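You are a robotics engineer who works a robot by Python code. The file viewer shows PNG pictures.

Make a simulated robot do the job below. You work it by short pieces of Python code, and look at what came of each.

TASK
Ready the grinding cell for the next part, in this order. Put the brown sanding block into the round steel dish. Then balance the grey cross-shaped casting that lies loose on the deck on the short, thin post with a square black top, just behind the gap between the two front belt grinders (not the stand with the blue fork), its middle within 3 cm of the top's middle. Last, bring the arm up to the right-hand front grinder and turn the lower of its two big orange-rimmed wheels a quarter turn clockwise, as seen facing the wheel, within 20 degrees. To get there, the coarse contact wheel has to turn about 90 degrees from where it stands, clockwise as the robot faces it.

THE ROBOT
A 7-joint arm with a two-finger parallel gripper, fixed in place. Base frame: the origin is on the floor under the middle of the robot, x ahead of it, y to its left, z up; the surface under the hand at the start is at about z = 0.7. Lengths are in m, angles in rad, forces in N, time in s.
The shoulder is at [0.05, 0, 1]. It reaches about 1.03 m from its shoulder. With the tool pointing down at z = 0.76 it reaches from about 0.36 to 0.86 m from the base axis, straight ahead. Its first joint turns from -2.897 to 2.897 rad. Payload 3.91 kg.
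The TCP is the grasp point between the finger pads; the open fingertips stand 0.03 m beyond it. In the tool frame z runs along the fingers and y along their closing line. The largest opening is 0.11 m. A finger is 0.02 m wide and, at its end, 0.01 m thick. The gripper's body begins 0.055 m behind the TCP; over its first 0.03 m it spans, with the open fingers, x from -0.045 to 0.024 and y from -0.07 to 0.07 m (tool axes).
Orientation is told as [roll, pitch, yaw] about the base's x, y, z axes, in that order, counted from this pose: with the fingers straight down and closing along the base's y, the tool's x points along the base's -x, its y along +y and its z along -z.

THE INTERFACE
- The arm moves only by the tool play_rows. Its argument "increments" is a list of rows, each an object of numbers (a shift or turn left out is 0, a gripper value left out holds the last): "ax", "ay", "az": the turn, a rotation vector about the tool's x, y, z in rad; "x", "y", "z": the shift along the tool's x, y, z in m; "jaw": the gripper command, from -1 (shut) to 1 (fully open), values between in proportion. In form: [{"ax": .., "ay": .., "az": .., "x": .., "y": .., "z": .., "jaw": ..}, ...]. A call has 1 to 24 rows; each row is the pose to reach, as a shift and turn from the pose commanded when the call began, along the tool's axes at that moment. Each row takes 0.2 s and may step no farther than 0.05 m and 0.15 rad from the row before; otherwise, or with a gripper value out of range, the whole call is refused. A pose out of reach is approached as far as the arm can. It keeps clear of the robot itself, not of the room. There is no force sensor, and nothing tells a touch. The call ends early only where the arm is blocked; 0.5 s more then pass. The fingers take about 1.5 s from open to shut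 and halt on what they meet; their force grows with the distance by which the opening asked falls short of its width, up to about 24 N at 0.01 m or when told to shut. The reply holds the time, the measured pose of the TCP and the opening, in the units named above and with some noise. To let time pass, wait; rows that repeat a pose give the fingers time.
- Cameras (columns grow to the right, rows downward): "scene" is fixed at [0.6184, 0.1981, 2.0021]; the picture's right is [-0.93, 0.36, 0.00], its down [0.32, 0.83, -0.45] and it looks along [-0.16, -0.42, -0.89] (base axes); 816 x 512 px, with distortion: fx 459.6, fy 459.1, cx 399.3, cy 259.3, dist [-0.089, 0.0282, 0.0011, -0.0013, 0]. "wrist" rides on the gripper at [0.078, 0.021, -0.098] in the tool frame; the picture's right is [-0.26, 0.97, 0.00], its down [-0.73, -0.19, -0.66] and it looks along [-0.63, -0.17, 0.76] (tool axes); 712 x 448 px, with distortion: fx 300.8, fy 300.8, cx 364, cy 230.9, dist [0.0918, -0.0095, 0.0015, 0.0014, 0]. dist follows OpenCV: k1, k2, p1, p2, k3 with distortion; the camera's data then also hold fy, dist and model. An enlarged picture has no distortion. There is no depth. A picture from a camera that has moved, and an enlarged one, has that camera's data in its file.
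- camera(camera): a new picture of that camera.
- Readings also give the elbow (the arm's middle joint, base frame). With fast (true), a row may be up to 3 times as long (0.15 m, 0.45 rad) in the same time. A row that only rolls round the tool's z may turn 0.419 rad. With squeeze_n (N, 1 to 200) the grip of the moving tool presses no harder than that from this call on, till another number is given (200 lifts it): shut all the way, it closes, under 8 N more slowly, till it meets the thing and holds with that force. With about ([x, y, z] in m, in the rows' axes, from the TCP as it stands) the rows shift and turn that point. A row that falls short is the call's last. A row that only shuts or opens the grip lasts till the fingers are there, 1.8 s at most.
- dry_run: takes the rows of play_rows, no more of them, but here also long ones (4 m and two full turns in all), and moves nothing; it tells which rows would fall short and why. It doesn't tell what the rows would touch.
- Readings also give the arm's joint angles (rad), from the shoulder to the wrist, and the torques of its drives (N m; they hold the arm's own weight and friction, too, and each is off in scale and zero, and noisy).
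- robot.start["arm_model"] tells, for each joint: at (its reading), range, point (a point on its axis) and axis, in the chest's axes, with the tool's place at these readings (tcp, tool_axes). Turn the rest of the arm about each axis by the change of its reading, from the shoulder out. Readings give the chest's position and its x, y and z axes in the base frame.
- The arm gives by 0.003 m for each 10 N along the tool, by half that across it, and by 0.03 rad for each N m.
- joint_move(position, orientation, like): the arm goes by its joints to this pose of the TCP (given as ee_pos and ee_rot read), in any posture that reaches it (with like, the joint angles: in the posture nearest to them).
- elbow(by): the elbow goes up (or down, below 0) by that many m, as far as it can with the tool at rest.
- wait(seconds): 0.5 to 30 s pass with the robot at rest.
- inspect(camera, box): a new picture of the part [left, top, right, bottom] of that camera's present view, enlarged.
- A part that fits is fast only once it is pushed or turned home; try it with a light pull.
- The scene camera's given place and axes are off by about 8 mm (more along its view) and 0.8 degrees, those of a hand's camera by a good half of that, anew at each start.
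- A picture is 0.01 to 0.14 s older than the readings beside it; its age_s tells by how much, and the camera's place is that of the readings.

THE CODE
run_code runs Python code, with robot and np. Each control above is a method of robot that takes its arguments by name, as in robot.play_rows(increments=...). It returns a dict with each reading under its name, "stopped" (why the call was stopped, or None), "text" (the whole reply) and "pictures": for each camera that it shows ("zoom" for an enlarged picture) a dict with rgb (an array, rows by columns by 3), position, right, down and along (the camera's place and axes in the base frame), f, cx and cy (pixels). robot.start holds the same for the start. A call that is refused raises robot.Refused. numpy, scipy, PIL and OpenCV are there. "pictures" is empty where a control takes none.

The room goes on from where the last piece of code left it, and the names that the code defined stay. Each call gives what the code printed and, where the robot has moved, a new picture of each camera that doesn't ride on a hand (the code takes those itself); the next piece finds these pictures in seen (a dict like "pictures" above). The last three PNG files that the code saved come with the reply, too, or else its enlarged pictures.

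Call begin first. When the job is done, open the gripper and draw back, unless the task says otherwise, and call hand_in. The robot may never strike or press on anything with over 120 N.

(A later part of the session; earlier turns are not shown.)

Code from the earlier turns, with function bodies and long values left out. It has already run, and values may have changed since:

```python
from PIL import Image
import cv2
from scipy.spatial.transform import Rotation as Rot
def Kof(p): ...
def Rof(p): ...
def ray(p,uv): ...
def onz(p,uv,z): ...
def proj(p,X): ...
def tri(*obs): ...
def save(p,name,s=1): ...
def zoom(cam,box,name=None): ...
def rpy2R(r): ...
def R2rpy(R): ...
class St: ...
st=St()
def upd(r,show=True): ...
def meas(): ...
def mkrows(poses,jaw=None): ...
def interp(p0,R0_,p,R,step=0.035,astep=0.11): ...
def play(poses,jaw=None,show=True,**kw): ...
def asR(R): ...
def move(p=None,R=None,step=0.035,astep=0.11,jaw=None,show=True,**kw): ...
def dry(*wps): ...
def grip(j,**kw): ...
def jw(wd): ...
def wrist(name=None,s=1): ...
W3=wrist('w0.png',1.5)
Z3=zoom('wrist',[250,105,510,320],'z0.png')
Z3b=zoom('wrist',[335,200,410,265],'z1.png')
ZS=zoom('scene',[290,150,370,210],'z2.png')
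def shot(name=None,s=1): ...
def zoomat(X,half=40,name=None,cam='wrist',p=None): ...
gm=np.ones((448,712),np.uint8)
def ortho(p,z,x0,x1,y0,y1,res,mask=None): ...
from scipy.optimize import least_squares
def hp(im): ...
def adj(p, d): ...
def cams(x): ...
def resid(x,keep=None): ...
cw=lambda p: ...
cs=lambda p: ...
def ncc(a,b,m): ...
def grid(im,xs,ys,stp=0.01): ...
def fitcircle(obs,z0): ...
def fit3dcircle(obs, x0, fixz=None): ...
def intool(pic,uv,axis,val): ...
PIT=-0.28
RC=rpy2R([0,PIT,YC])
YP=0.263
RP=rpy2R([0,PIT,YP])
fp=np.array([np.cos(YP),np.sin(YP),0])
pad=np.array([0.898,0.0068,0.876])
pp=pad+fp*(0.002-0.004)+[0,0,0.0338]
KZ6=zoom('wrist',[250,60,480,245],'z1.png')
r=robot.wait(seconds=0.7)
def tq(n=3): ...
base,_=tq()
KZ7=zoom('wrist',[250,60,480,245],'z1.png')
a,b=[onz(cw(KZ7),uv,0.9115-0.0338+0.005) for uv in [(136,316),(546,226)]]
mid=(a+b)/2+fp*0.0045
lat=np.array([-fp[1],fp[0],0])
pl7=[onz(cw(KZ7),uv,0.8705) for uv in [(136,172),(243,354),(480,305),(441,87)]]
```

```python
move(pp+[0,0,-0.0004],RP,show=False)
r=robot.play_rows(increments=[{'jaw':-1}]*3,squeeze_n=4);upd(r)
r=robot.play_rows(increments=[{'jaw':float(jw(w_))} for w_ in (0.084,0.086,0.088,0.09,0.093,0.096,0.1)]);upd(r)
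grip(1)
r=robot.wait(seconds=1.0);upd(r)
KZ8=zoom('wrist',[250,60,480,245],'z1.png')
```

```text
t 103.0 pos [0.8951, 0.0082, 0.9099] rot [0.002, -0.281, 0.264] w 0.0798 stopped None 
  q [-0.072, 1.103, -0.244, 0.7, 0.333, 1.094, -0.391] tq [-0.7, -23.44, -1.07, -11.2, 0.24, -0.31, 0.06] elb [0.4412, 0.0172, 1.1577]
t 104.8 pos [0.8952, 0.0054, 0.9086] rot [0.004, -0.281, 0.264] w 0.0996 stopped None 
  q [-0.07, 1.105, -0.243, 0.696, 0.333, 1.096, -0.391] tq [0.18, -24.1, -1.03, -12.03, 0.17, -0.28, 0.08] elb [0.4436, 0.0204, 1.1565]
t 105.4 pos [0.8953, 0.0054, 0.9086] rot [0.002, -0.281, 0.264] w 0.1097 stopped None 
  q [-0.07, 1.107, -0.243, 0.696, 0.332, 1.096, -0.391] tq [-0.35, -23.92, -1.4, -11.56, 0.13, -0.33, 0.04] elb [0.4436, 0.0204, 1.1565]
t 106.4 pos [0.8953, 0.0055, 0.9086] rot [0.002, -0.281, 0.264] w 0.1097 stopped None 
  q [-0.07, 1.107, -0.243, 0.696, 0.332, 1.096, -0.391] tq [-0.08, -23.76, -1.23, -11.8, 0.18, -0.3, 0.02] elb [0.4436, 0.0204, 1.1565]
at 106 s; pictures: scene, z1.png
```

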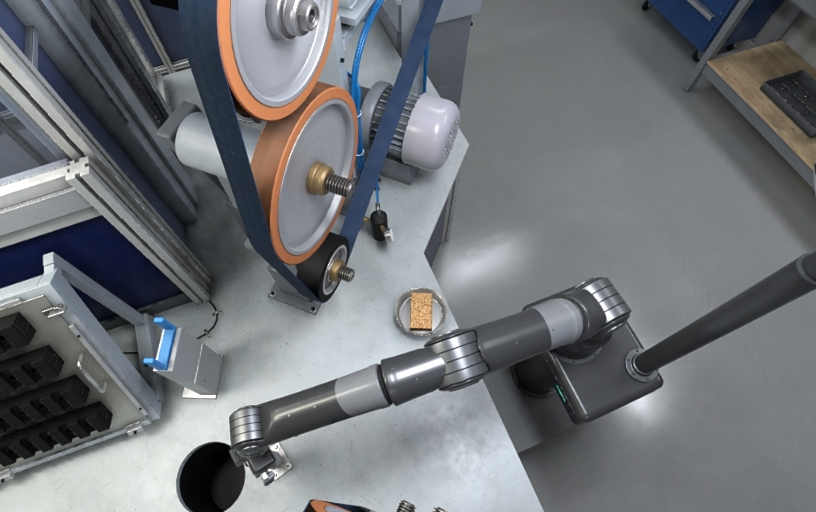

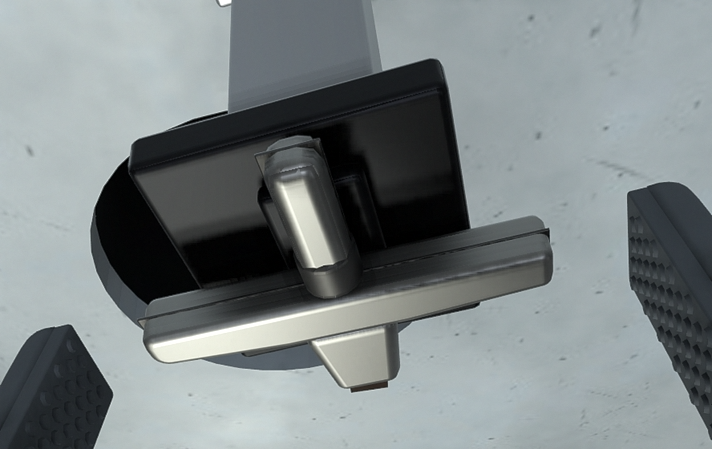

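```python
move(pp+[-0.008,-0.002,0.04],RP,step=0.008,show=False)
move([0.8,-0.01,0.96],[0,-0.4,0.1],step=0.02)
KZ9=zoomat([0.9,0.008,0.88],45,'z0.png')
move([0.5,-0.02,1.0],[0,-0.4,0.0])
zoom('scene',[225,430,305,480],'z1.png');
```

```text
t 109.5 pos [0.7999, -0.0089, 0.9606] rot [0.001, -0.397, 0.102] w 0.1097 stopped None 
  q [-0.161, 0.709, -0.297, 1.36, 0.372, 0.726, -0.365] tq [-0.16, -19.27, -2.44, -11.42, 0.05, -0.39, 0.08] elb [0.3502, 0.0356, 1.2955]
t 111.9 pos [0.4994, -0.0199, 1.0] rot [0.004, -0.402, 0.004] w 0.1097 stopped None 
  q [-0.344, 0.005, -0.401, 2.278, 0.068, 0.461, -0.117] tq [-0.1, -6.85, 0.37, -10.2, -0.02, -0.44, 0.08] elb [0.0912, -0.0012, 1.4214]
at 112 s; pictures: scene, z0.png, z1.png
```

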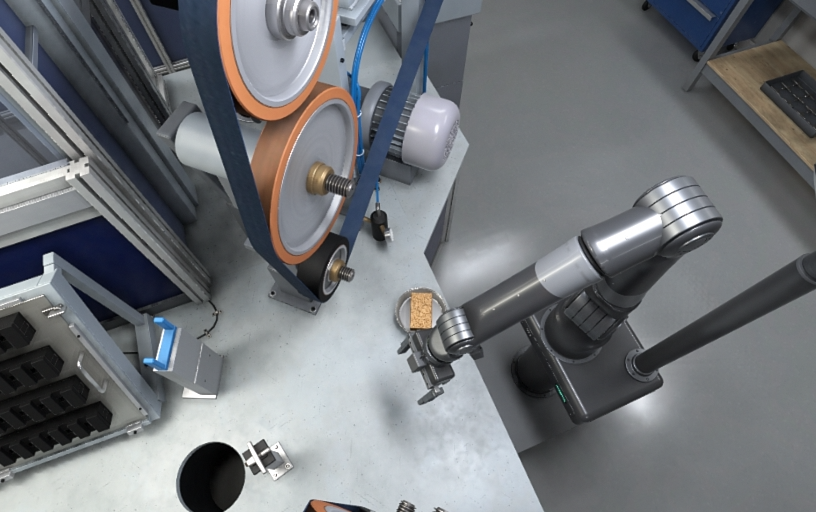

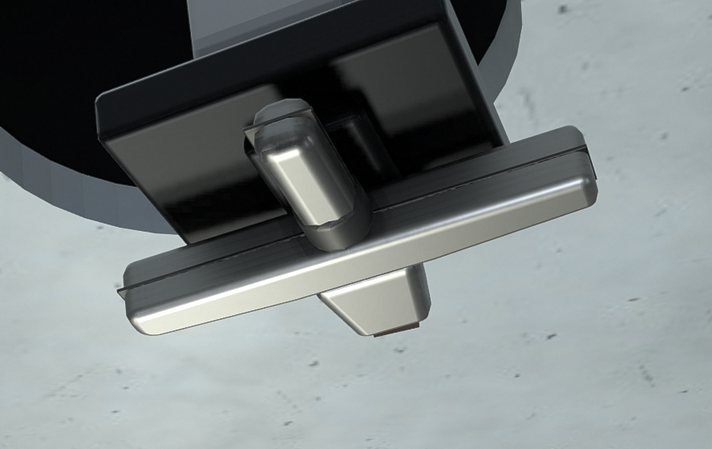

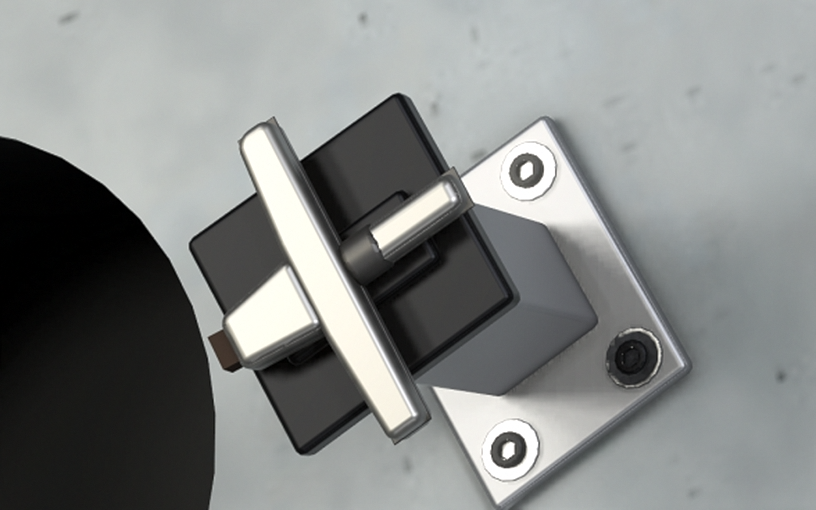

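```python
dry(([0.42,-0.08,1.15],[0,-0.7,-0.4]),([0.40,-0.19,1.25],[0,-0.85,-0.7]))
move([0.42,-0.08,1.15],[0,-0.7,-0.4],show=False)
move([0.40,-0.19,1.27],[0,-0.85,-0.65])
r=robot.wait(seconds=0.7);upd(r,False)
V1=shot('w0.png',1.5)
tip=np.array([0.512,-0.329,1.268])
VZ1=zoomat(tip+[0.02,-0.02,0],50,'z0.png')
ZSw=zoom('scene',[245,75,375,275],'z1.png')
```

```text
every row is in reach
t 115.0 pos [0.4005, -0.1897, 1.2704] rot [0.005, -0.849, -0.651] w 0.1097 stopped None 
  q [0.026, -0.49, -0.229, 2.107, -0.564, 0.766, 0.632] tq [0.67, 0.26, 1.66, -12.61, -0.39, -0.85, 0.09] elb [-0.1158, -0.0044, 1.3878]
at 116 s; pictures: scene, w0.png, z0.png, z1.png
```

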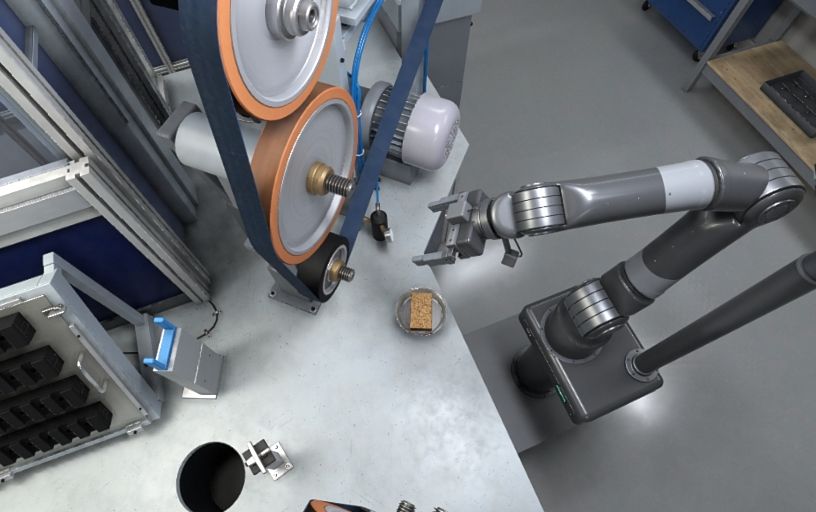

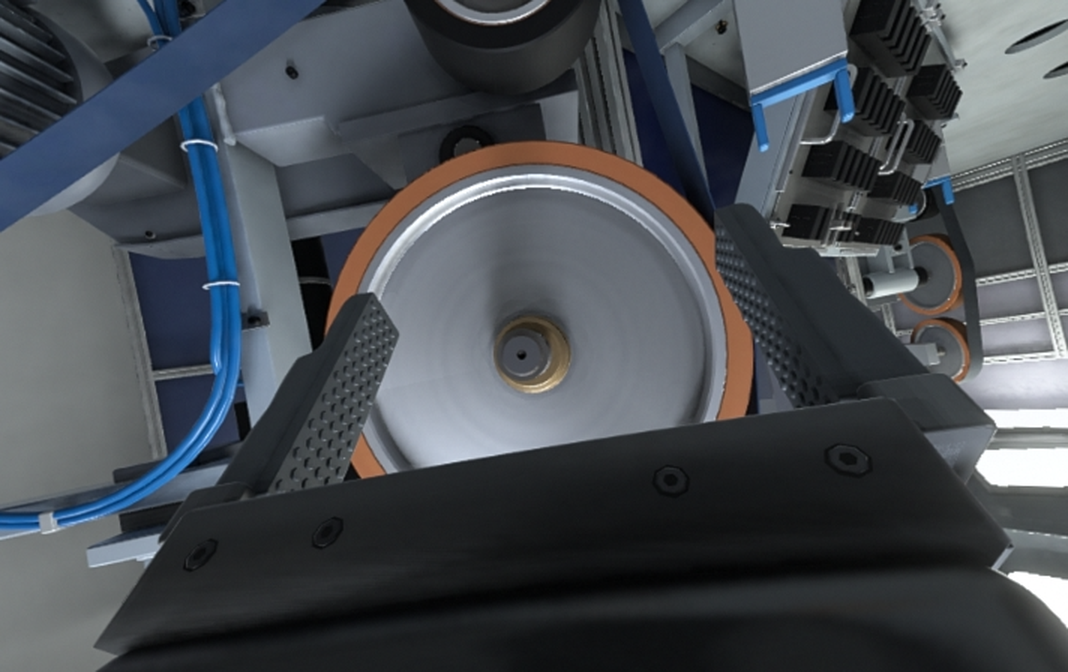

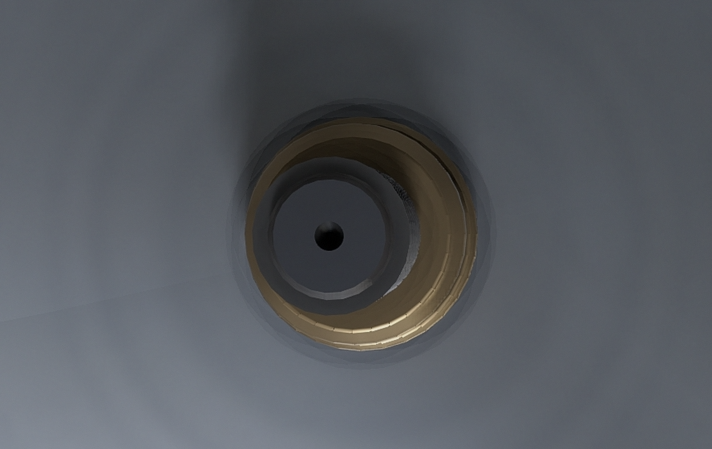

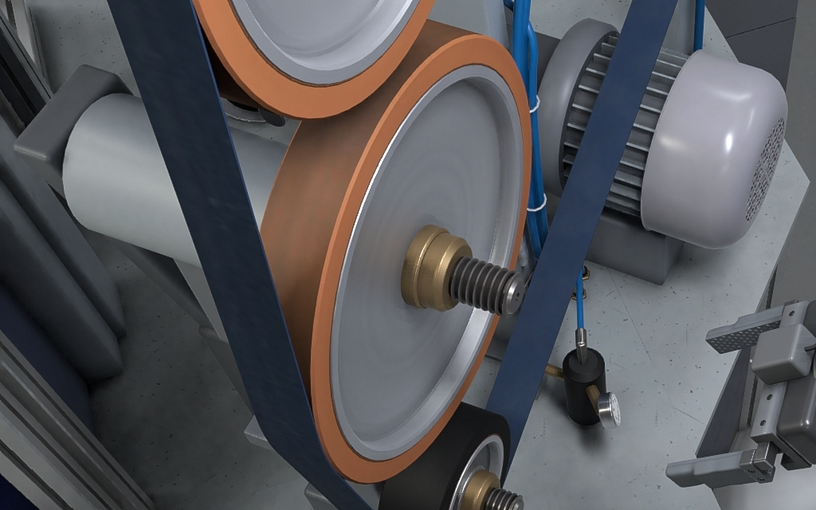

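```python
VZ1w=zoom('wrist',[215,130,500,320],'z2.png')
n=np.array([-0.7071,0.7071,0])
def Rwheel(az,roll):
    return rpy2R([0,-np.pi/2,az])@Rot.from_rotvec([0,0,roll]).as_matrix()
for roll in (-0.785,0,0.785,1.57):
    dry((tip+0.1*n,Rwheel(-0.785,roll)),(tip-0.03*n,Rwheel(-0.785,roll)))
move(tip+0.1*n,Rwheel(-0.785,0))
r=robot.wait(seconds=0.7);upd(r,False)
V2=shot('w0.png',1.5)
VZ2=zoomat(tip+[0.02,-0.02,0],50,'z0.png')
```

```text
every row is in reach
every row is in reach
every row is in reach
every row is in reach
t 118.1 pos [0.4399, -0.2581, 1.27] rot [1.268, -1.569, -2.054] w 0.1097 stopped None 
  q [0.068, -0.368, -0.284, 2.372, -2.353, 0.654, 2.356] tq [0.01, -2.02, 1.62, -12.01, -0.34, 0.89, 0.04] elb [-0.0675, -0.0024, 1.4071]
at 119 s; pictures: scene, z2.png, w0.png, z0.png
```

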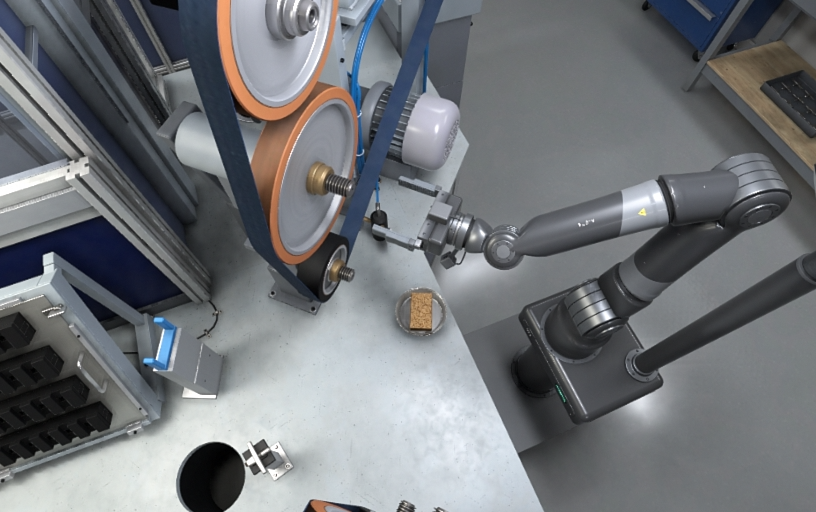

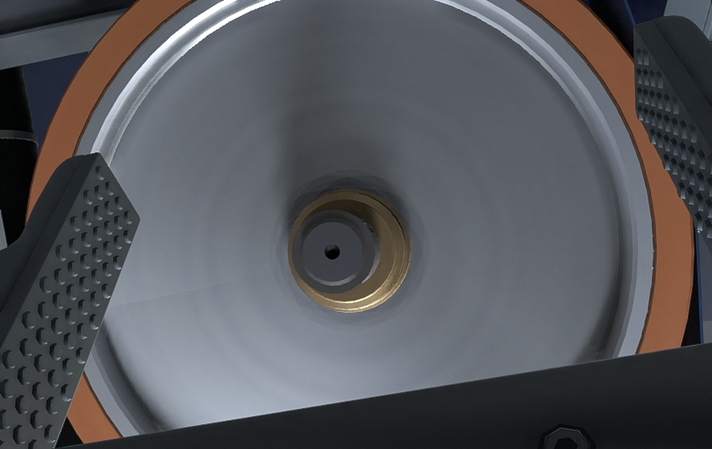

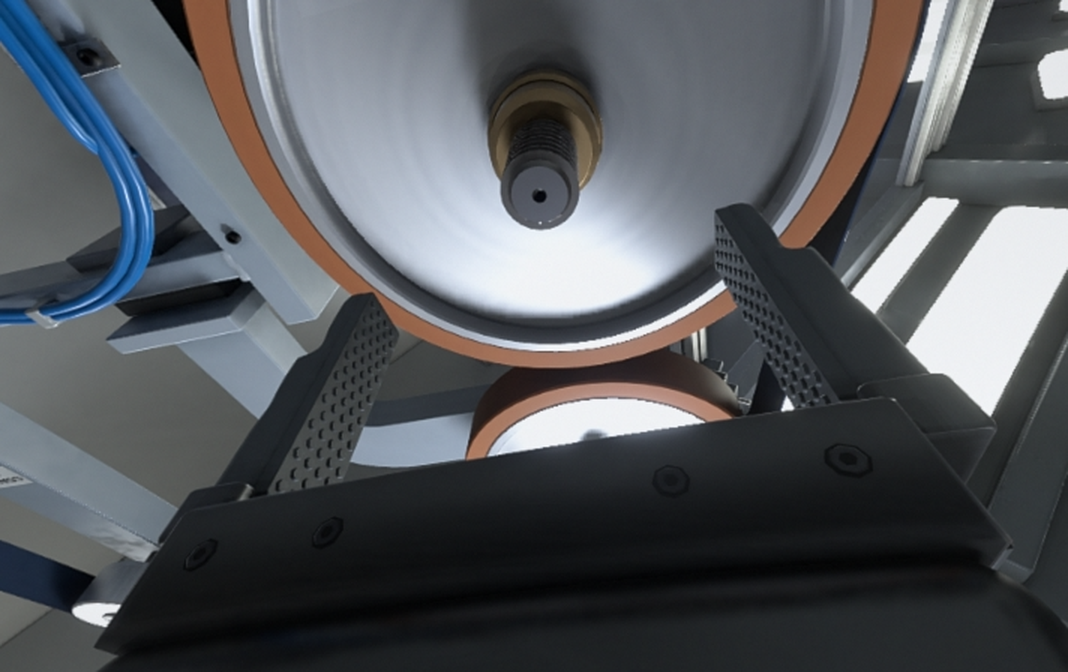

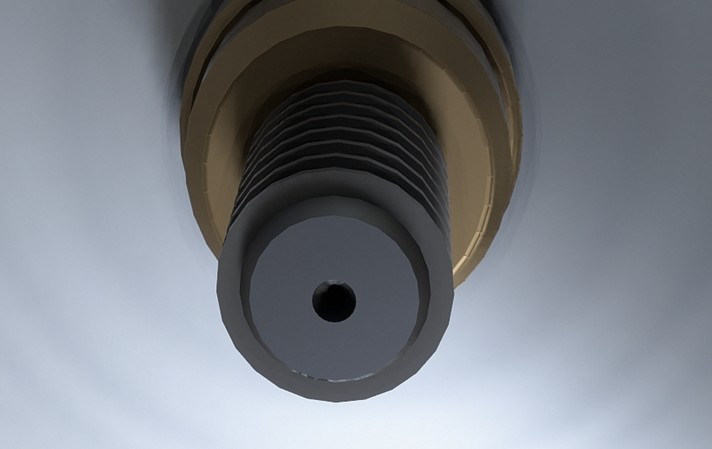

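```python
move(tip+0.1*n,Rwheel(-0.785,-1.57),astep=0.14)
r=robot.wait(seconds=0.7);upd(r,False)
V3=shot('w0.png',1.5)
VZ3=zoomat(tip+[0.025,-0.025,0],65,'z0.png')
```

```text
t 121.6 pos [0.4404, -0.2585, 1.2692] rot [-1.567, 0.0, 0.787] w 0.1097 stopped None 
  q [0.435, -0.353, 0.0, 2.372, -2.442, 0.559, 0.951] tq [-0.44, -1.88, 0.57, -12.22, -0.31, 1.01, -0.04] elb [-0.0511, 0.0429, 1.4086]
at 122 s; pictures: scene, w0.png, z0.png
```

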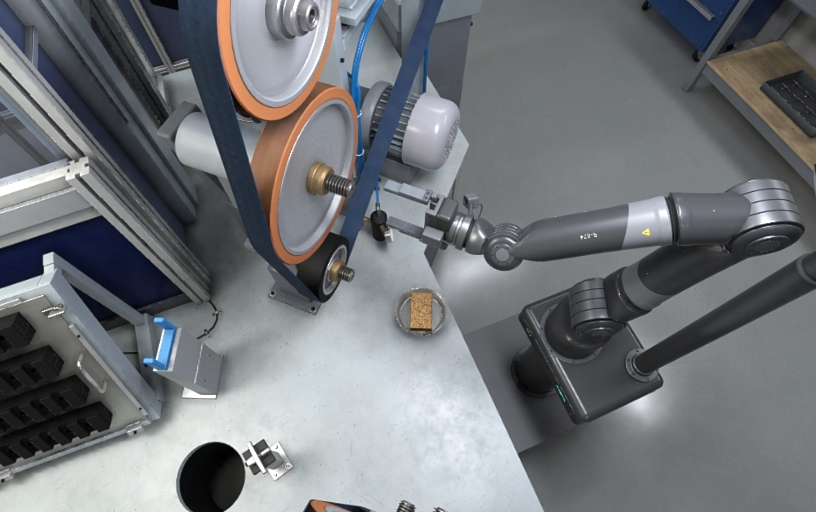

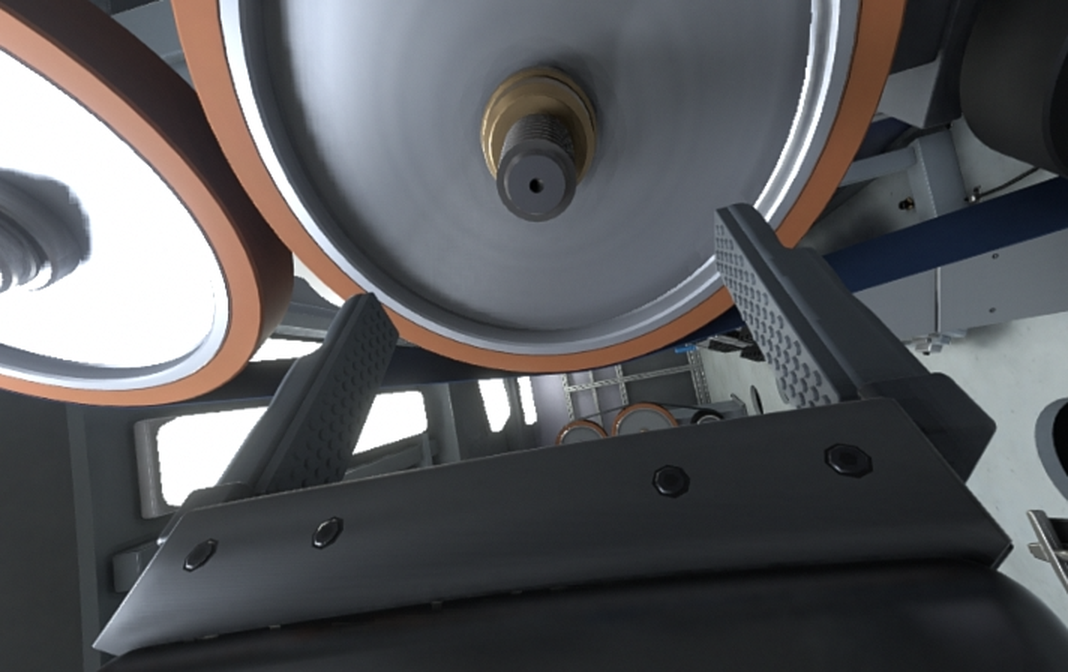

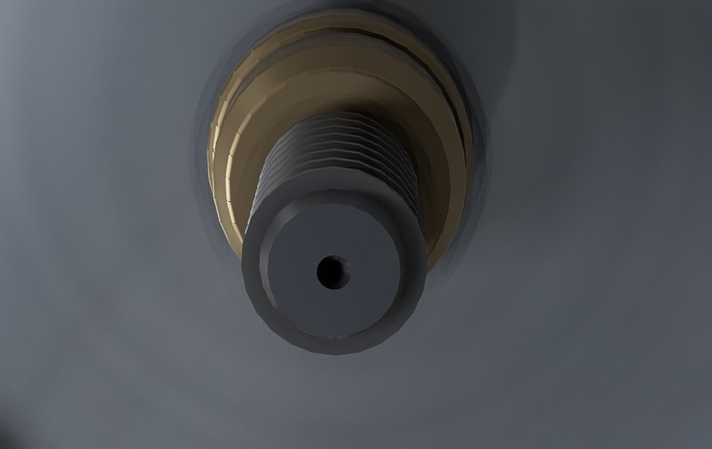

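```python
tip,e=tri((cw(VZ1),(329,236)),(cw(VZ2),(334,301)),(cw(VZ3),(334,272)),(cw(Z3b),(302,254)))
print('tip',tip,e,'scene',proj(cs(ZS),tip))
def frame(az,el=0):
    n=np.array([np.cos(az)*np.cos(el),np.sin(az)*np.cos(el),np.sin(el)]);u=np.cross([0,0,1],n);u/=np.linalg.norm(u);v=np.cross(n,u);return n,u,v   # u = viewer's right, v = up
from scipy.ndimage import map_coordinates
def ringpts(p,c,az,r0,mask):
    n,u,v=frame(az);rgb=p['rgb'].astype(float);o=(rgb[...,0]-rgb[...,2])/(rgb.sum(2)+20);out=[]
    for a in np.arange(0,6.28,0.05):
        rr=np.arange(r0-0.018,r0+0.012,0.0002);X=c+np.outer(rr,np.cos(a)*u+np.sin(a)*v)
        if ((X-p['position'])@p['along']).min()<0.05: continue
        uv=proj(p,X)
        if uv.min()<2 or uv[:,0].max()>rgb.shape[1]-3 or uv[:,1].max()>rgb.shape[0]-3: continue
        if mask is not None and map_coordinates(mask,uv[:,::-1].T,order=0).min()==0: continue
        s=map_coordinates(o,uv[:,::-1].T,order=1)
        if s[:5].mean()>0.05 or s.max()<0.18: continue
        out.append(uv[np.argmax(s>0.11)])
    return out
c0=np.array([0.568,-0.385,1.27])
obs=[(cw(p),ringpts(cw(p),c0,2.356,0.158,gm)) for p in (W3,V1,V2,V3)]
print([len(o[1]) for o in obs])
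def fr(x):
    n,u,v=frame(x[3],x[4]);out=[]
    for p,uvs in obs:
        for uv in uvs:
            o,d=ray(p,uv);X=o+d*((x[:3]-o)@n)/(d@n);out.append(np.linalg.norm(X-x[:3])-x[5])
    return np.array(out)
s=least_squares(fr,[*c0,2.356,0,0.158],loss='soft_l1',f_scale=0.0005);print(s.x,np.std(s.fun))
d=tip-s.x[:3];print('axis from tip',np.linalg.norm(d),np.arctan2(d[1],d[0]),d[2])
wc=s.x[:3].copy()
```

```text
tip [ 0.5128 -0.3329  1.2701] [0.0003, 0.0002, 0.0002, 0.0003] scene [[598.8367 330.4479]]
[87, 57, 44, 32]
[ 0.5622 -0.3794  1.2691  2.3914 -0.0122  0.1572] 0.0003265719407218541
axis from tip 0.06785260293413453 2.385826554485679 0.0009850645110016654
at 122 s; pictures: none, as the robot has not moved
```

```python
AZ=2.389;n,u,v=frame(AZ)
def circ(dep,r): 
    a=np.linspace(0,2*np.pi,80);return tip-dep*n+r*(np.outer(np.cos(a),u)+np.outer(np.sin(a),v))
def over(p,cl):
    im=np.ascontiguousarray(p['rgb']).copy()
    for (dep,r),col in zip(cl,[(255,0,0),(0,255,0),(0,160,255),(255,255,0),(255,0,255)]):
        cv2.polylines(im,[proj(p,circ(dep,r)).round().astype(np.int32)],False,col,1)
    return im
cl=[(0.004,0.017),(0.052,0.025),(0.056,0.0285),(0.072,0.0285),(0.085,0.031)]
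Image.fromarray(over(cs(ZS),cl)).save('z0.png');Image.fromarray(over(cw(VZ3),cl)).save('z1.png')
```

```text
at 122 s; pictures: z0.png, z1.png
```

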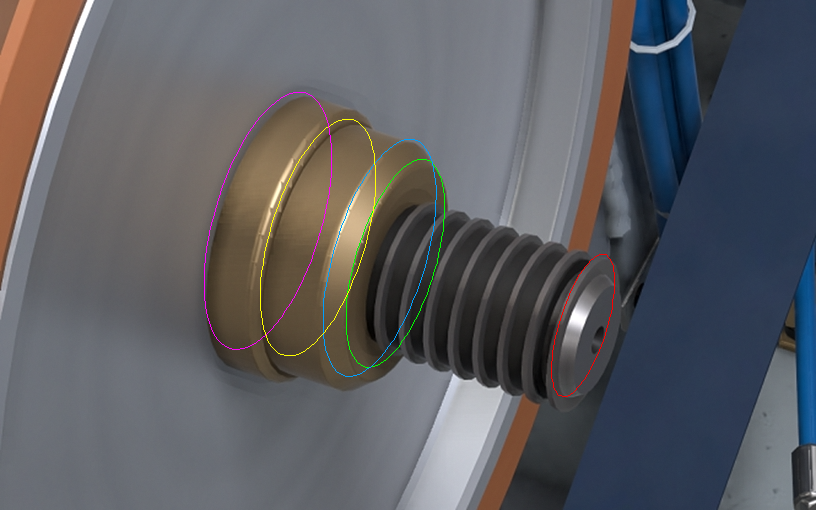

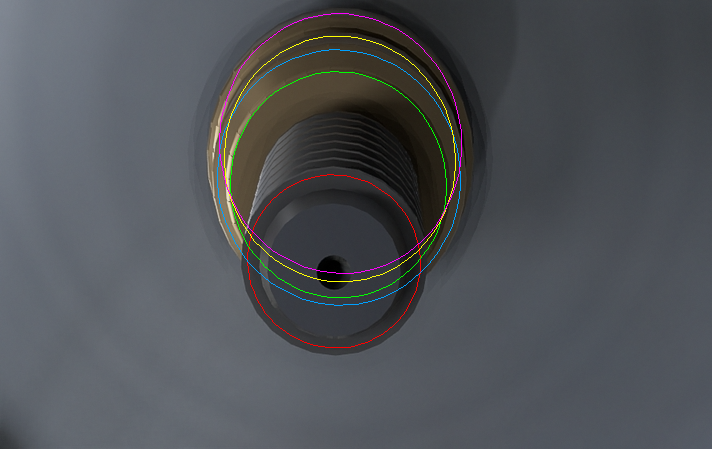

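```python
def polar(p,dep=0.085,r0=0.036,r1=0.135,na=1440,nr=100):
    # angle clockwise from 12 o'clock as seen facing the wheel
    a=np.arange(na)*2*np.pi/na;rr=np.linspace(r0,r1,nr);A,Rr=np.meshgrid(a,rr)
    X=tip-dep*n+Rr[...,None]*(np.sin(A)[...,None]*u+np.cos(A)[...,None]*v)
    uv=proj(p,X.reshape(-1,3)).reshape(nr,na,2).astype(np.float32)
    return cv2.remap(p['rgb'],uv[...,0],uv[...,1],cv2.INTER_CUBIC)
def enh(im,g=25):
    y=im.astype(np.float32).mean(2);y=cv2.GaussianBlur(y,(0,0),sigmaX=1.2,sigmaY=3)
    d=cv2.Sobel(y,cv2.CV_32F,1,0,ksize=3)/8
    return np.clip(128+d*g*10,0,255).astype(np.uint8)
def sheet(ps,name,**kw):
    rows=[]
    for p in ps:
        im=polar(p,**kw);e=np.repeat(enh(im)[...,None],3,2).copy()
        for d in range(0,360,30): cv2.putText(e,str(d),(d*4+2,12),0,0.4,(255,0,0));cv2.line(e,(d*4,0),(d*4,8),(255,0,0))
        rows+= [im,e]
    Image.fromarray(np.vstack(rows)).save(name)
sheet([cw(Z3),cw(VZ1w),cw(VZ1),cs(ZSw)],'o.png')
ZU0=zoom('scene',[205,0,345,125])
ZS0=zoom('scene',[270,95,365,255])
RW=lambda roll:Rwheel(AZ-np.pi,roll)
move(tip+0.05*n,RW(-1.57),step=0.02,show=False)
move(tip-0.0*n,RW(-1.57),step=0.012,show=False)
move(tip-0.02*n,RW(-1.57),step=0.008)
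r=robot.wait(seconds=0.7);upd(r)
V4=shot('w0.png',1.5)
zoom('scene',[280,130,430,240],'z0.png');
```

```text
t 125.7 pos [0.5285, -0.3473, 1.2712] rot [-1.569, -0.004, 0.816] w 0.1097 stopped None 
  q [0.375, -0.058, -0.18, 2.11, -2.73, 0.518, 1.201] tq [-0.17, -7.63, 0.36, -12.27, -0.11, 1.14, -0.02] elb [0.0616, -0.0134, 1.4228]
t 126.4 pos [0.5284, -0.3469, 1.2711] rot [-1.569, -0.004, 0.816] w 0.1097 stopped None 
  q [0.375, -0.059, -0.178, 2.11, -2.728, 0.518, 1.201] tq [-0.09, -7.86, 0.12, -12.25, -0.17, 1.11, 0.0] elb [0.0616, -0.0134, 1.4228]
at 126 s; pictures: scene, o.png, w0.png, z0.png
```

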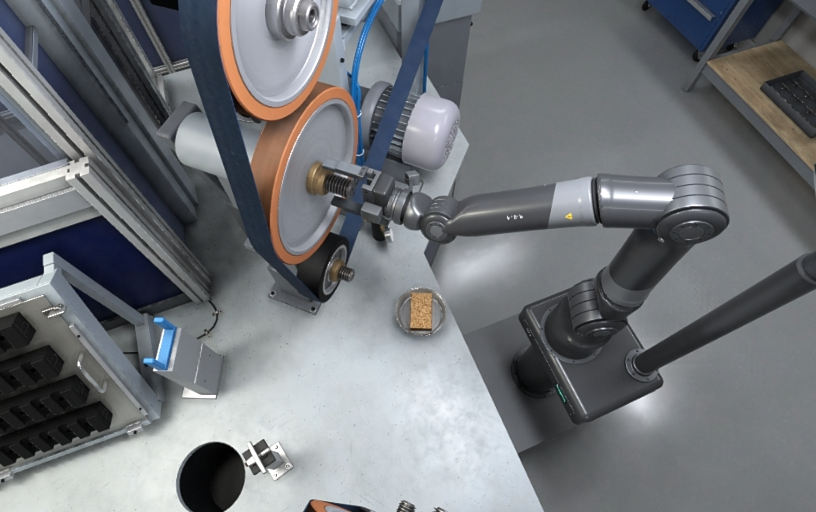

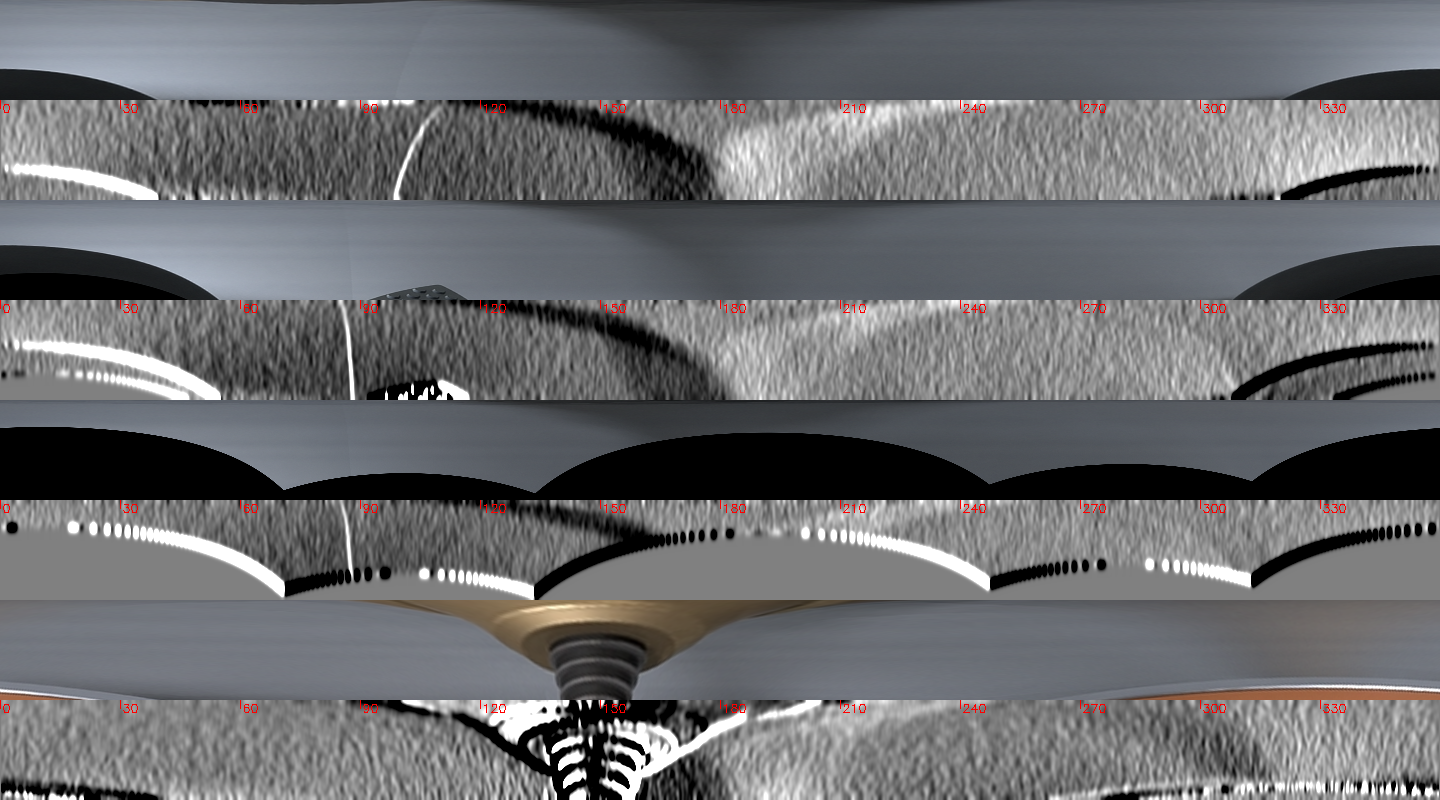

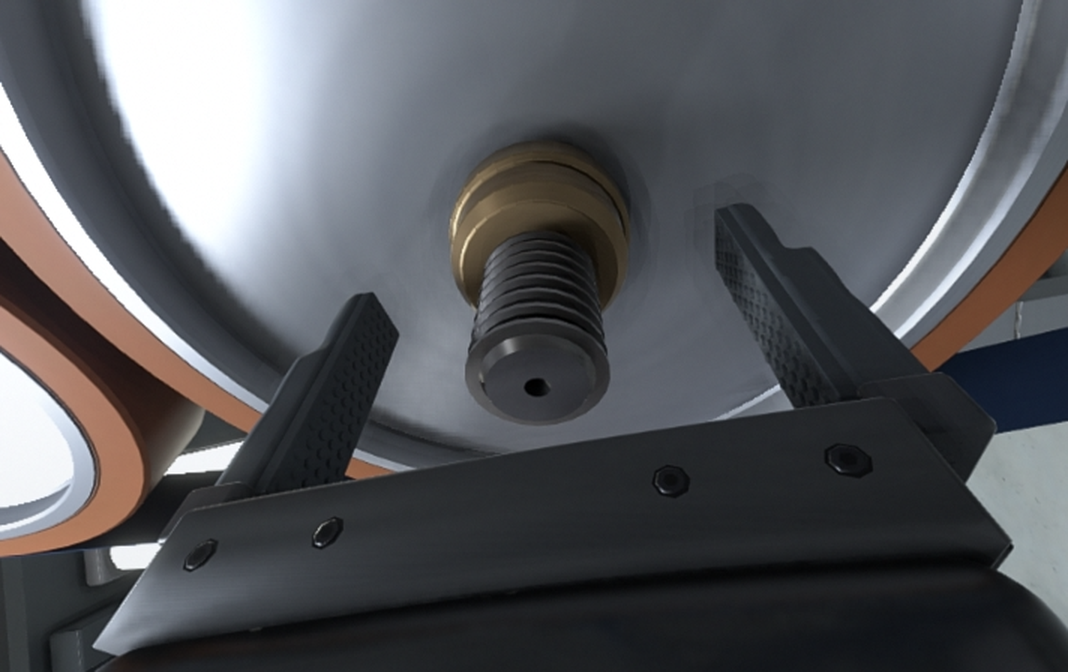

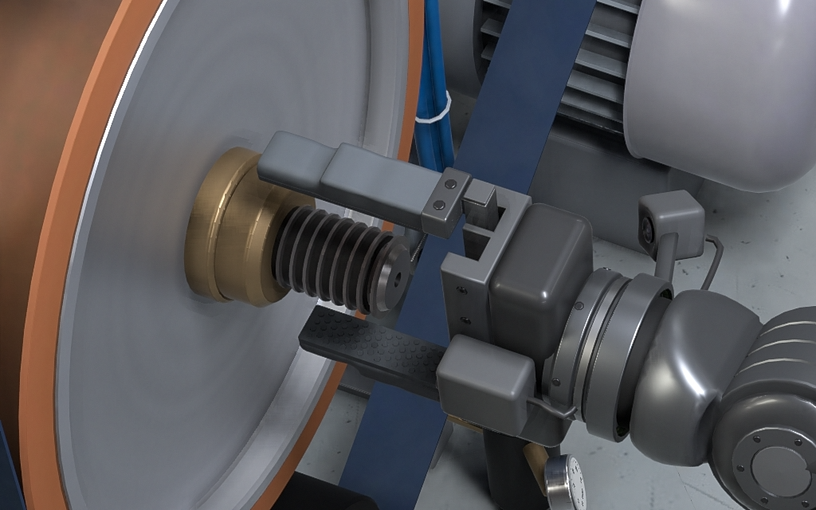

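```python
def zavg(cam,box,k=4):
    ps=[zoom(cam,box) for i in range(k)];p=dict(ps[0]);p['rgbf']=np.mean([q['rgb'].astype(np.float32) for q in ps],0);p['rgb']=p['rgbf'].round().astype(np.uint8);return p
def contrast(p,s1=1.5,s2=14,g=25):
    y=np.log(p['rgbf'].mean(2)+5);d=cv2.GaussianBlur(y,(0,0),s1)-cv2.GaussianBlur(y,(0,0),s2)
    return np.clip(128+d*100*g,0,255).astype(np.uint8)
TB=[225,80,385,200]; FB=[235,150,385,270]
T0=zavg('scene',TB);F0=zavg('scene',FB);N0=zavg('wrist',[260,60,460,290])
Image.fromarray(np.hstack([T0['rgb'],np.repeat(contrast(T0)[...,None],3,2)])).save('z0.png')
Image.fromarray(np.hstack([F0['rgb'],np.repeat(contrast(F0)[...,None],3,2)])).save('z1.png')
Image.fromarray(np.hstack([N0['rgb'],np.repeat(contrast(N0,1,8,20)[...,None],3,2)])).save('z2.png')
```

```text
at 126 s; pictures: z0.png, z1.png, z2.png
```

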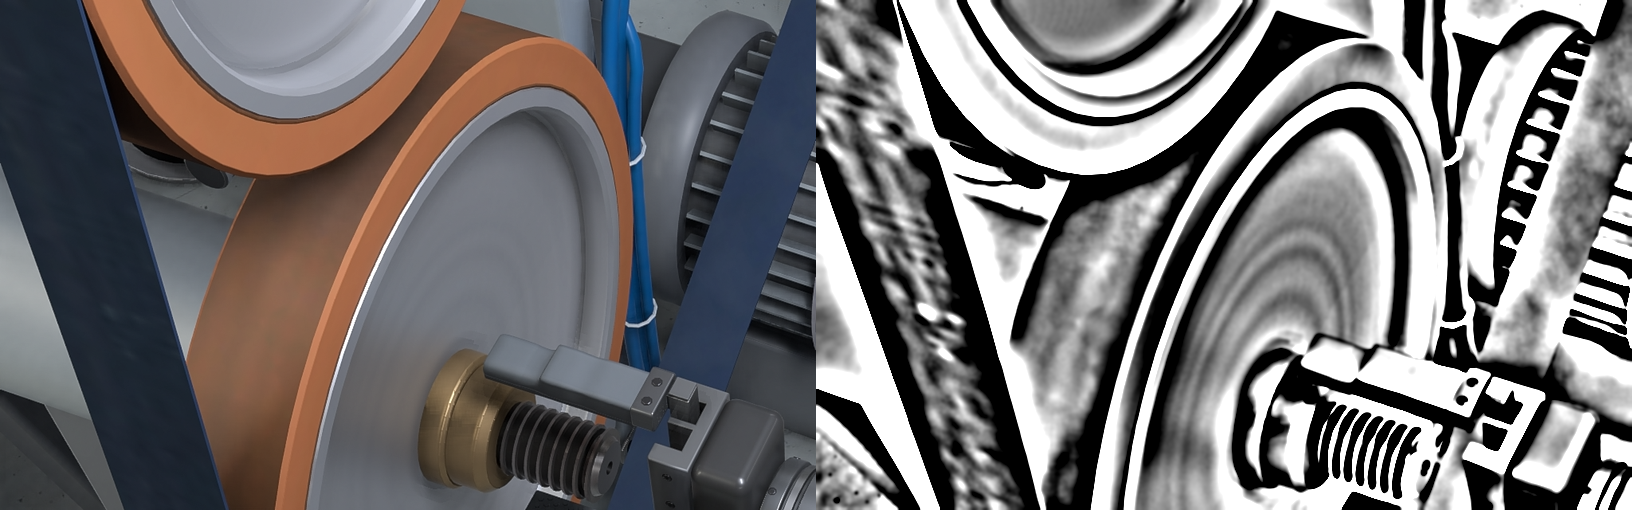

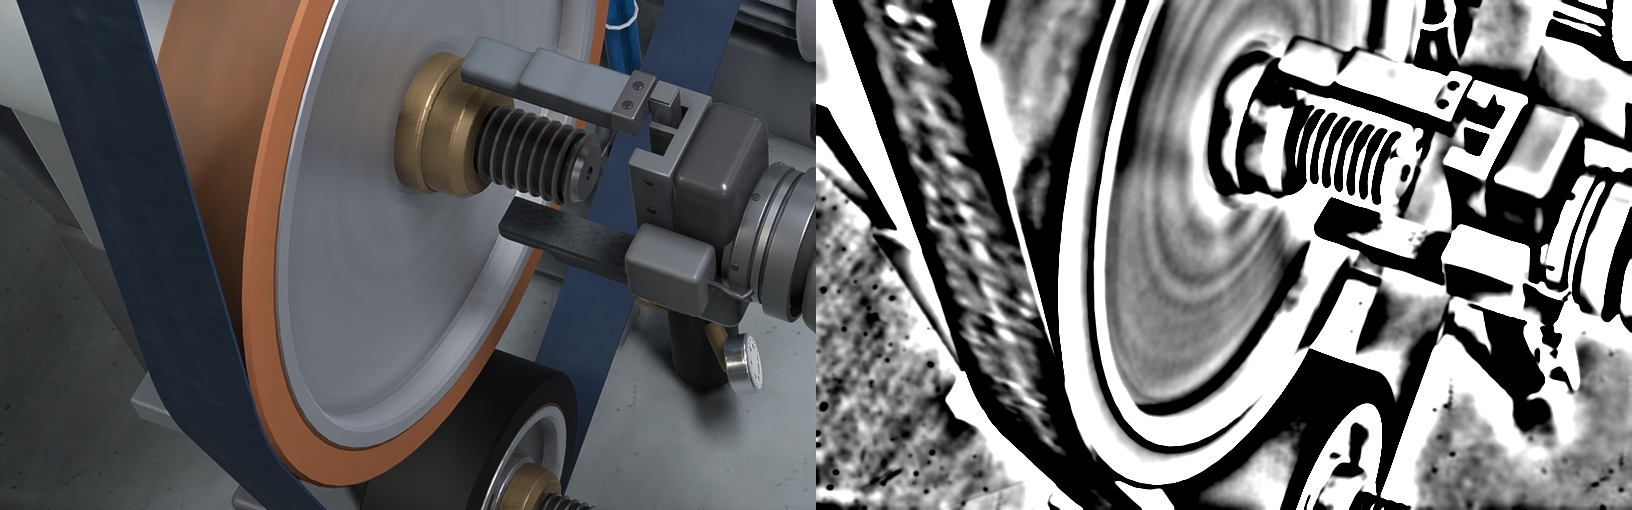

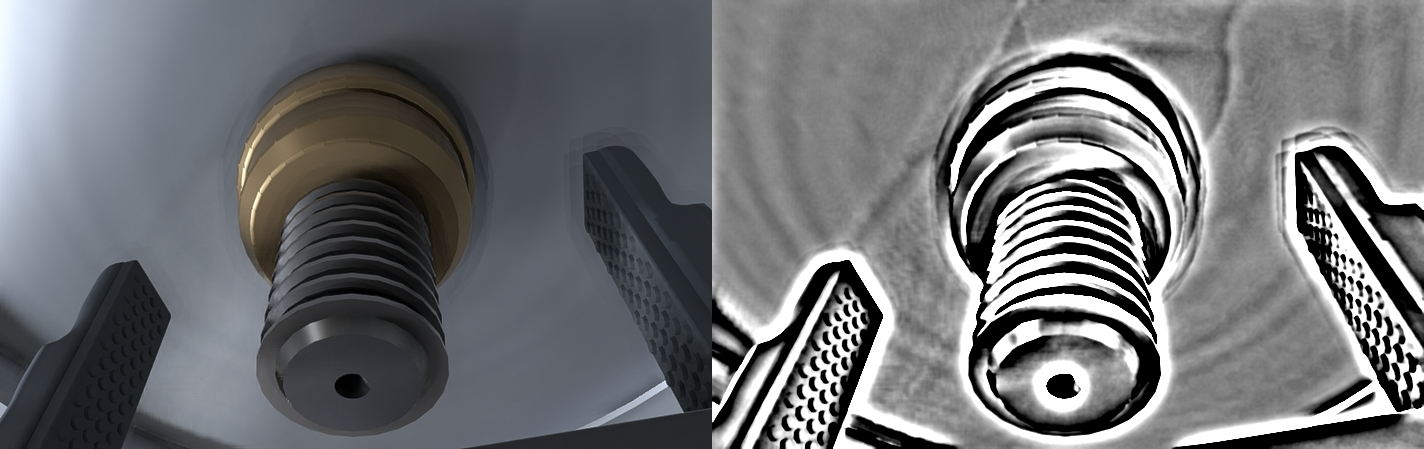

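```python
TB=[215,115,351,200]
def unwrap_tread(p,a0=-75,a1=15,da=0.1):
    a=np.radians(np.arange(a0,a1,da));dd=np.arange(0.074,0.135,0.0004);A,D=np.meshgrid(a,dd)
    X=tip-D[...,None]*n+0.174*(np.sin(A)[...,None]*u+np.cos(A)[...,None]*v)
    uv=proj(cs(p),X.reshape(-1,3)).reshape(*A.shape,2).astype(np.float32)
    return cv2.remap(p['rgbf'],uv[...,0],uv[...,1],cv2.INTER_LINEAR)
def chroma(t):
    y=np.log(t[...,0]+3)-np.log(t[...,2]+3)*0.5-np.log(t[...,1]+3)*0.5
    return cv2.GaussianBlur(y,(0,0),2.5)-cv2.GaussianBlur(y,(0,0),sigmaX=30,sigmaY=12)
def showt(ts,name):
    rows=[]
    for t in ts: rows+=[np.clip(t*1.5,0,255).astype(np.uint8),np.repeat(np.clip(128+chroma(t)*5000,0,255).astype(np.uint8)[...,None],3,2)]
    Image.fromarray(np.vstack(rows)).save(name)
T0=zavg('scene',TB,6);showt([unwrap_tread(T0)],'o.png')
UP0=zavg('scene',[190,0,360,106],4)
G=tip-0.0355*n
dry(*[(G,RW(-1.57+a)) for a in np.linspace(0,1.7,8)])
base,_=tq(2)
for d in (0.027,0.032,0.0355):
    move(tip-d*n,RW(-1.57),step=0.004,show=False);t,p=tq(1);print(d,p,(tip-p)@n,(p-tip)@u,(p-tip)@v,t-base,st.last['joint angles'])
V5=shot('w0.png',1.5)
```

```text
every row is in reach
0.027 [ 0.5328 -0.3497  1.2719] 0.026053500582231392 -0.0013821620680467524 0.0017725298902655506 [-0.01   0.06  -0.205  0.6   -0.06   0.05   0.05 ] [0.377, -0.045, -0.183, 2.094, -2.74, 0.515, 1.211]
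0.032 [ 0.5358 -0.3536  1.2717] 0.030909038640468598 -0.0005860777980035778 0.0015725298902655727 [ 0.25  -0.64   0.135  0.18  -0.04  -0.01   0.01 ] [0.377, -0.033, -0.185, 2.082, -2.742, 0.513, 1.215]
0.0355 [ 0.5372 -0.3568  1.2707] 0.03411823260715247 0.0007927166334471584 0.0005725298902654608 [-0.03  -0.74   0.185  0.12   0.02   0.03  -0.01 ] [0.377, -0.028, -0.187, 2.077, -2.747, 0.511, 1.22]
at 131 s; pictures: scene, o.png, w0.png
```

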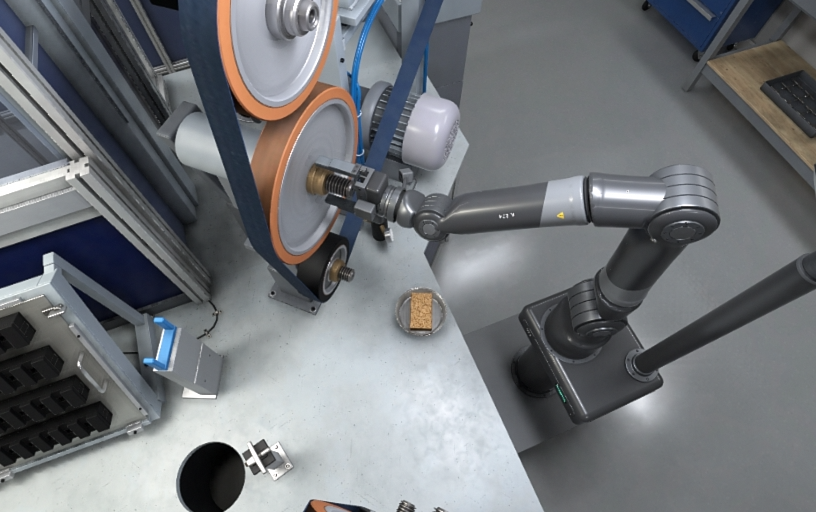

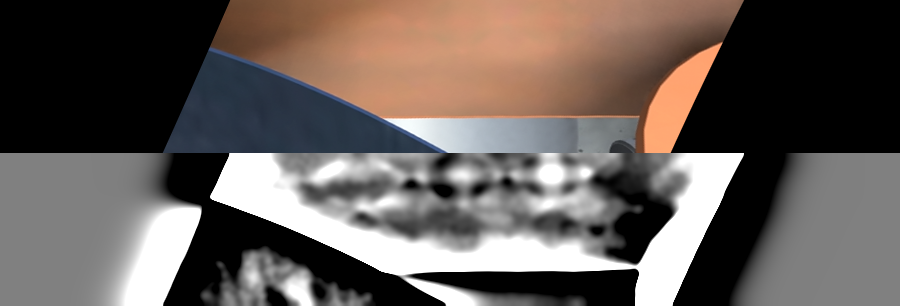

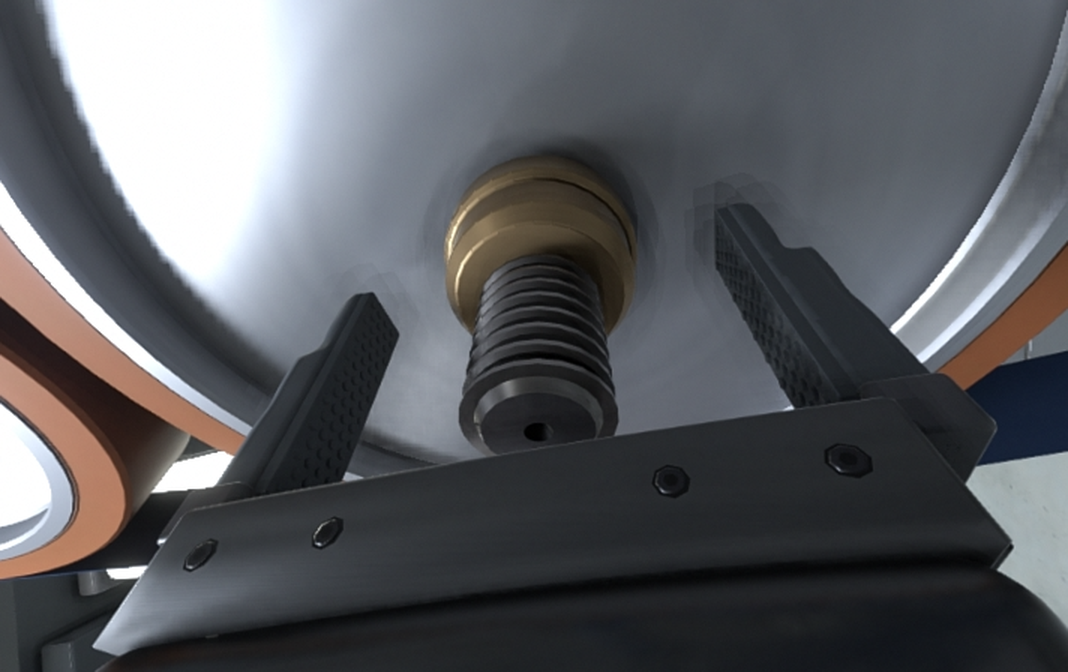

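```python
def feat(p):
    t=unwrap_tread(p)[2:72,330:630]   # -42..-12 deg
    y=np.log(t[...,0]+3)-np.log(t[...,2]+3)*0.5-np.log(t[...,1]+3)*0.5
    y=cv2.GaussianBlur(y,(0,0),2.0)
    return y-cv2.GaussianBlur(y,(0,0),sigmaX=22,sigmaY=0.1,borderType=cv2.BORDER_REFLECT)
def shift(pa,pb):
    a,b=feat(pa),feat(pb);Wd=a.shape[1];out=[]
    for s_ in range(-170,171):
        x,y=(a[:,:Wd-s_],b[:,s_:]) if s_>=0 else (a[:,-s_:],b[:,:Wd+s_])
        x=x-x.mean();y=y-y.mean();out.append((x*y).sum()/np.sqrt((x*x).sum()*(y*y).sum()))
    out=np.array(out);i=out.argmax();return (i-170)*0.1,round(float(out[i]),2),round(float(out[170]),2)
def showf(ps,name):
    Image.fromarray(np.vstack([np.clip(128+feat(p)*6000,0,255).astype(np.uint8) for p in ps])).resize((600,140*len(ps))).save(name)
G=tip-0.0365*n-[0,0,0.0005]
move(G,RW(-1.57),show=False)
grip(jw(0.075))
grip(-1,squeeze_n=20)
t,p=tq(2);print(t-base,st.last['width'])
Ts=[T0,zavg('scene',TB)];print('closing',shift(Ts[0],Ts[1]))
roll=-1.57+np.radians(10)
move(G,RW(roll),astep=0.03)
t,p=tq(2);print(t-base,st.last['width'])
Ts.append(zavg('scene',TB));print('step',shift(Ts[-2],Ts[-1]))
showf(Ts,'o.png');wrist('w0.png');
```

```text
t 134.5 pos [0.5399, -0.3564, 1.2704] rot [-1.569, -0.004, 0.816] w 0.0759 stopped None 
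  q [0.377, -0.023, -0.187, 2.075, -2.747, 0.513, 1.222] tq [-0.18, -7.88, 0.14, -12.04, -0.23, 1.23, 0.07] elb [0.0768, -0.0153, 1.4219]
t 135.5 pos [0.5397, -0.3561, 1.27] rot [-1.569, -0.004, 0.816] w 0.0619 stopped None 
  q [0.377, -0.023, -0.187, 2.073, -2.747, 0.513, 1.222] tq [-0.09, -7.71, 0.33, -12.07, -0.26, 0.94, 0.08] elb [0.0768, -0.0153, 1.4219]
[-0.115 -0.36   0.02   0.655 -0.065 -0.08   0.095] 0.0619
closing (np.float64(0.0), 0.99, 0.99)
t 138.1 pos [0.5397, -0.3563, 1.2702] rot [-1.572, -0.172, 0.824] w 0.0619 stopped None 
  q [0.374, -0.023, -0.194, 2.073, -2.763, 0.513, 1.403] tq [1.05, -7.75, -1.16, -11.64, 0.0, 1.14, 0.22] elb [0.0768, -0.0153, 1.4219]
[ 1.84  -0.19  -1.43   0.785  0.315 -0.125  0.12 ] 0.0616
step (np.float64(9.700000000000001), 0.88, 0.22)
at 139 s; pictures: scene, o.png, w0.png
```

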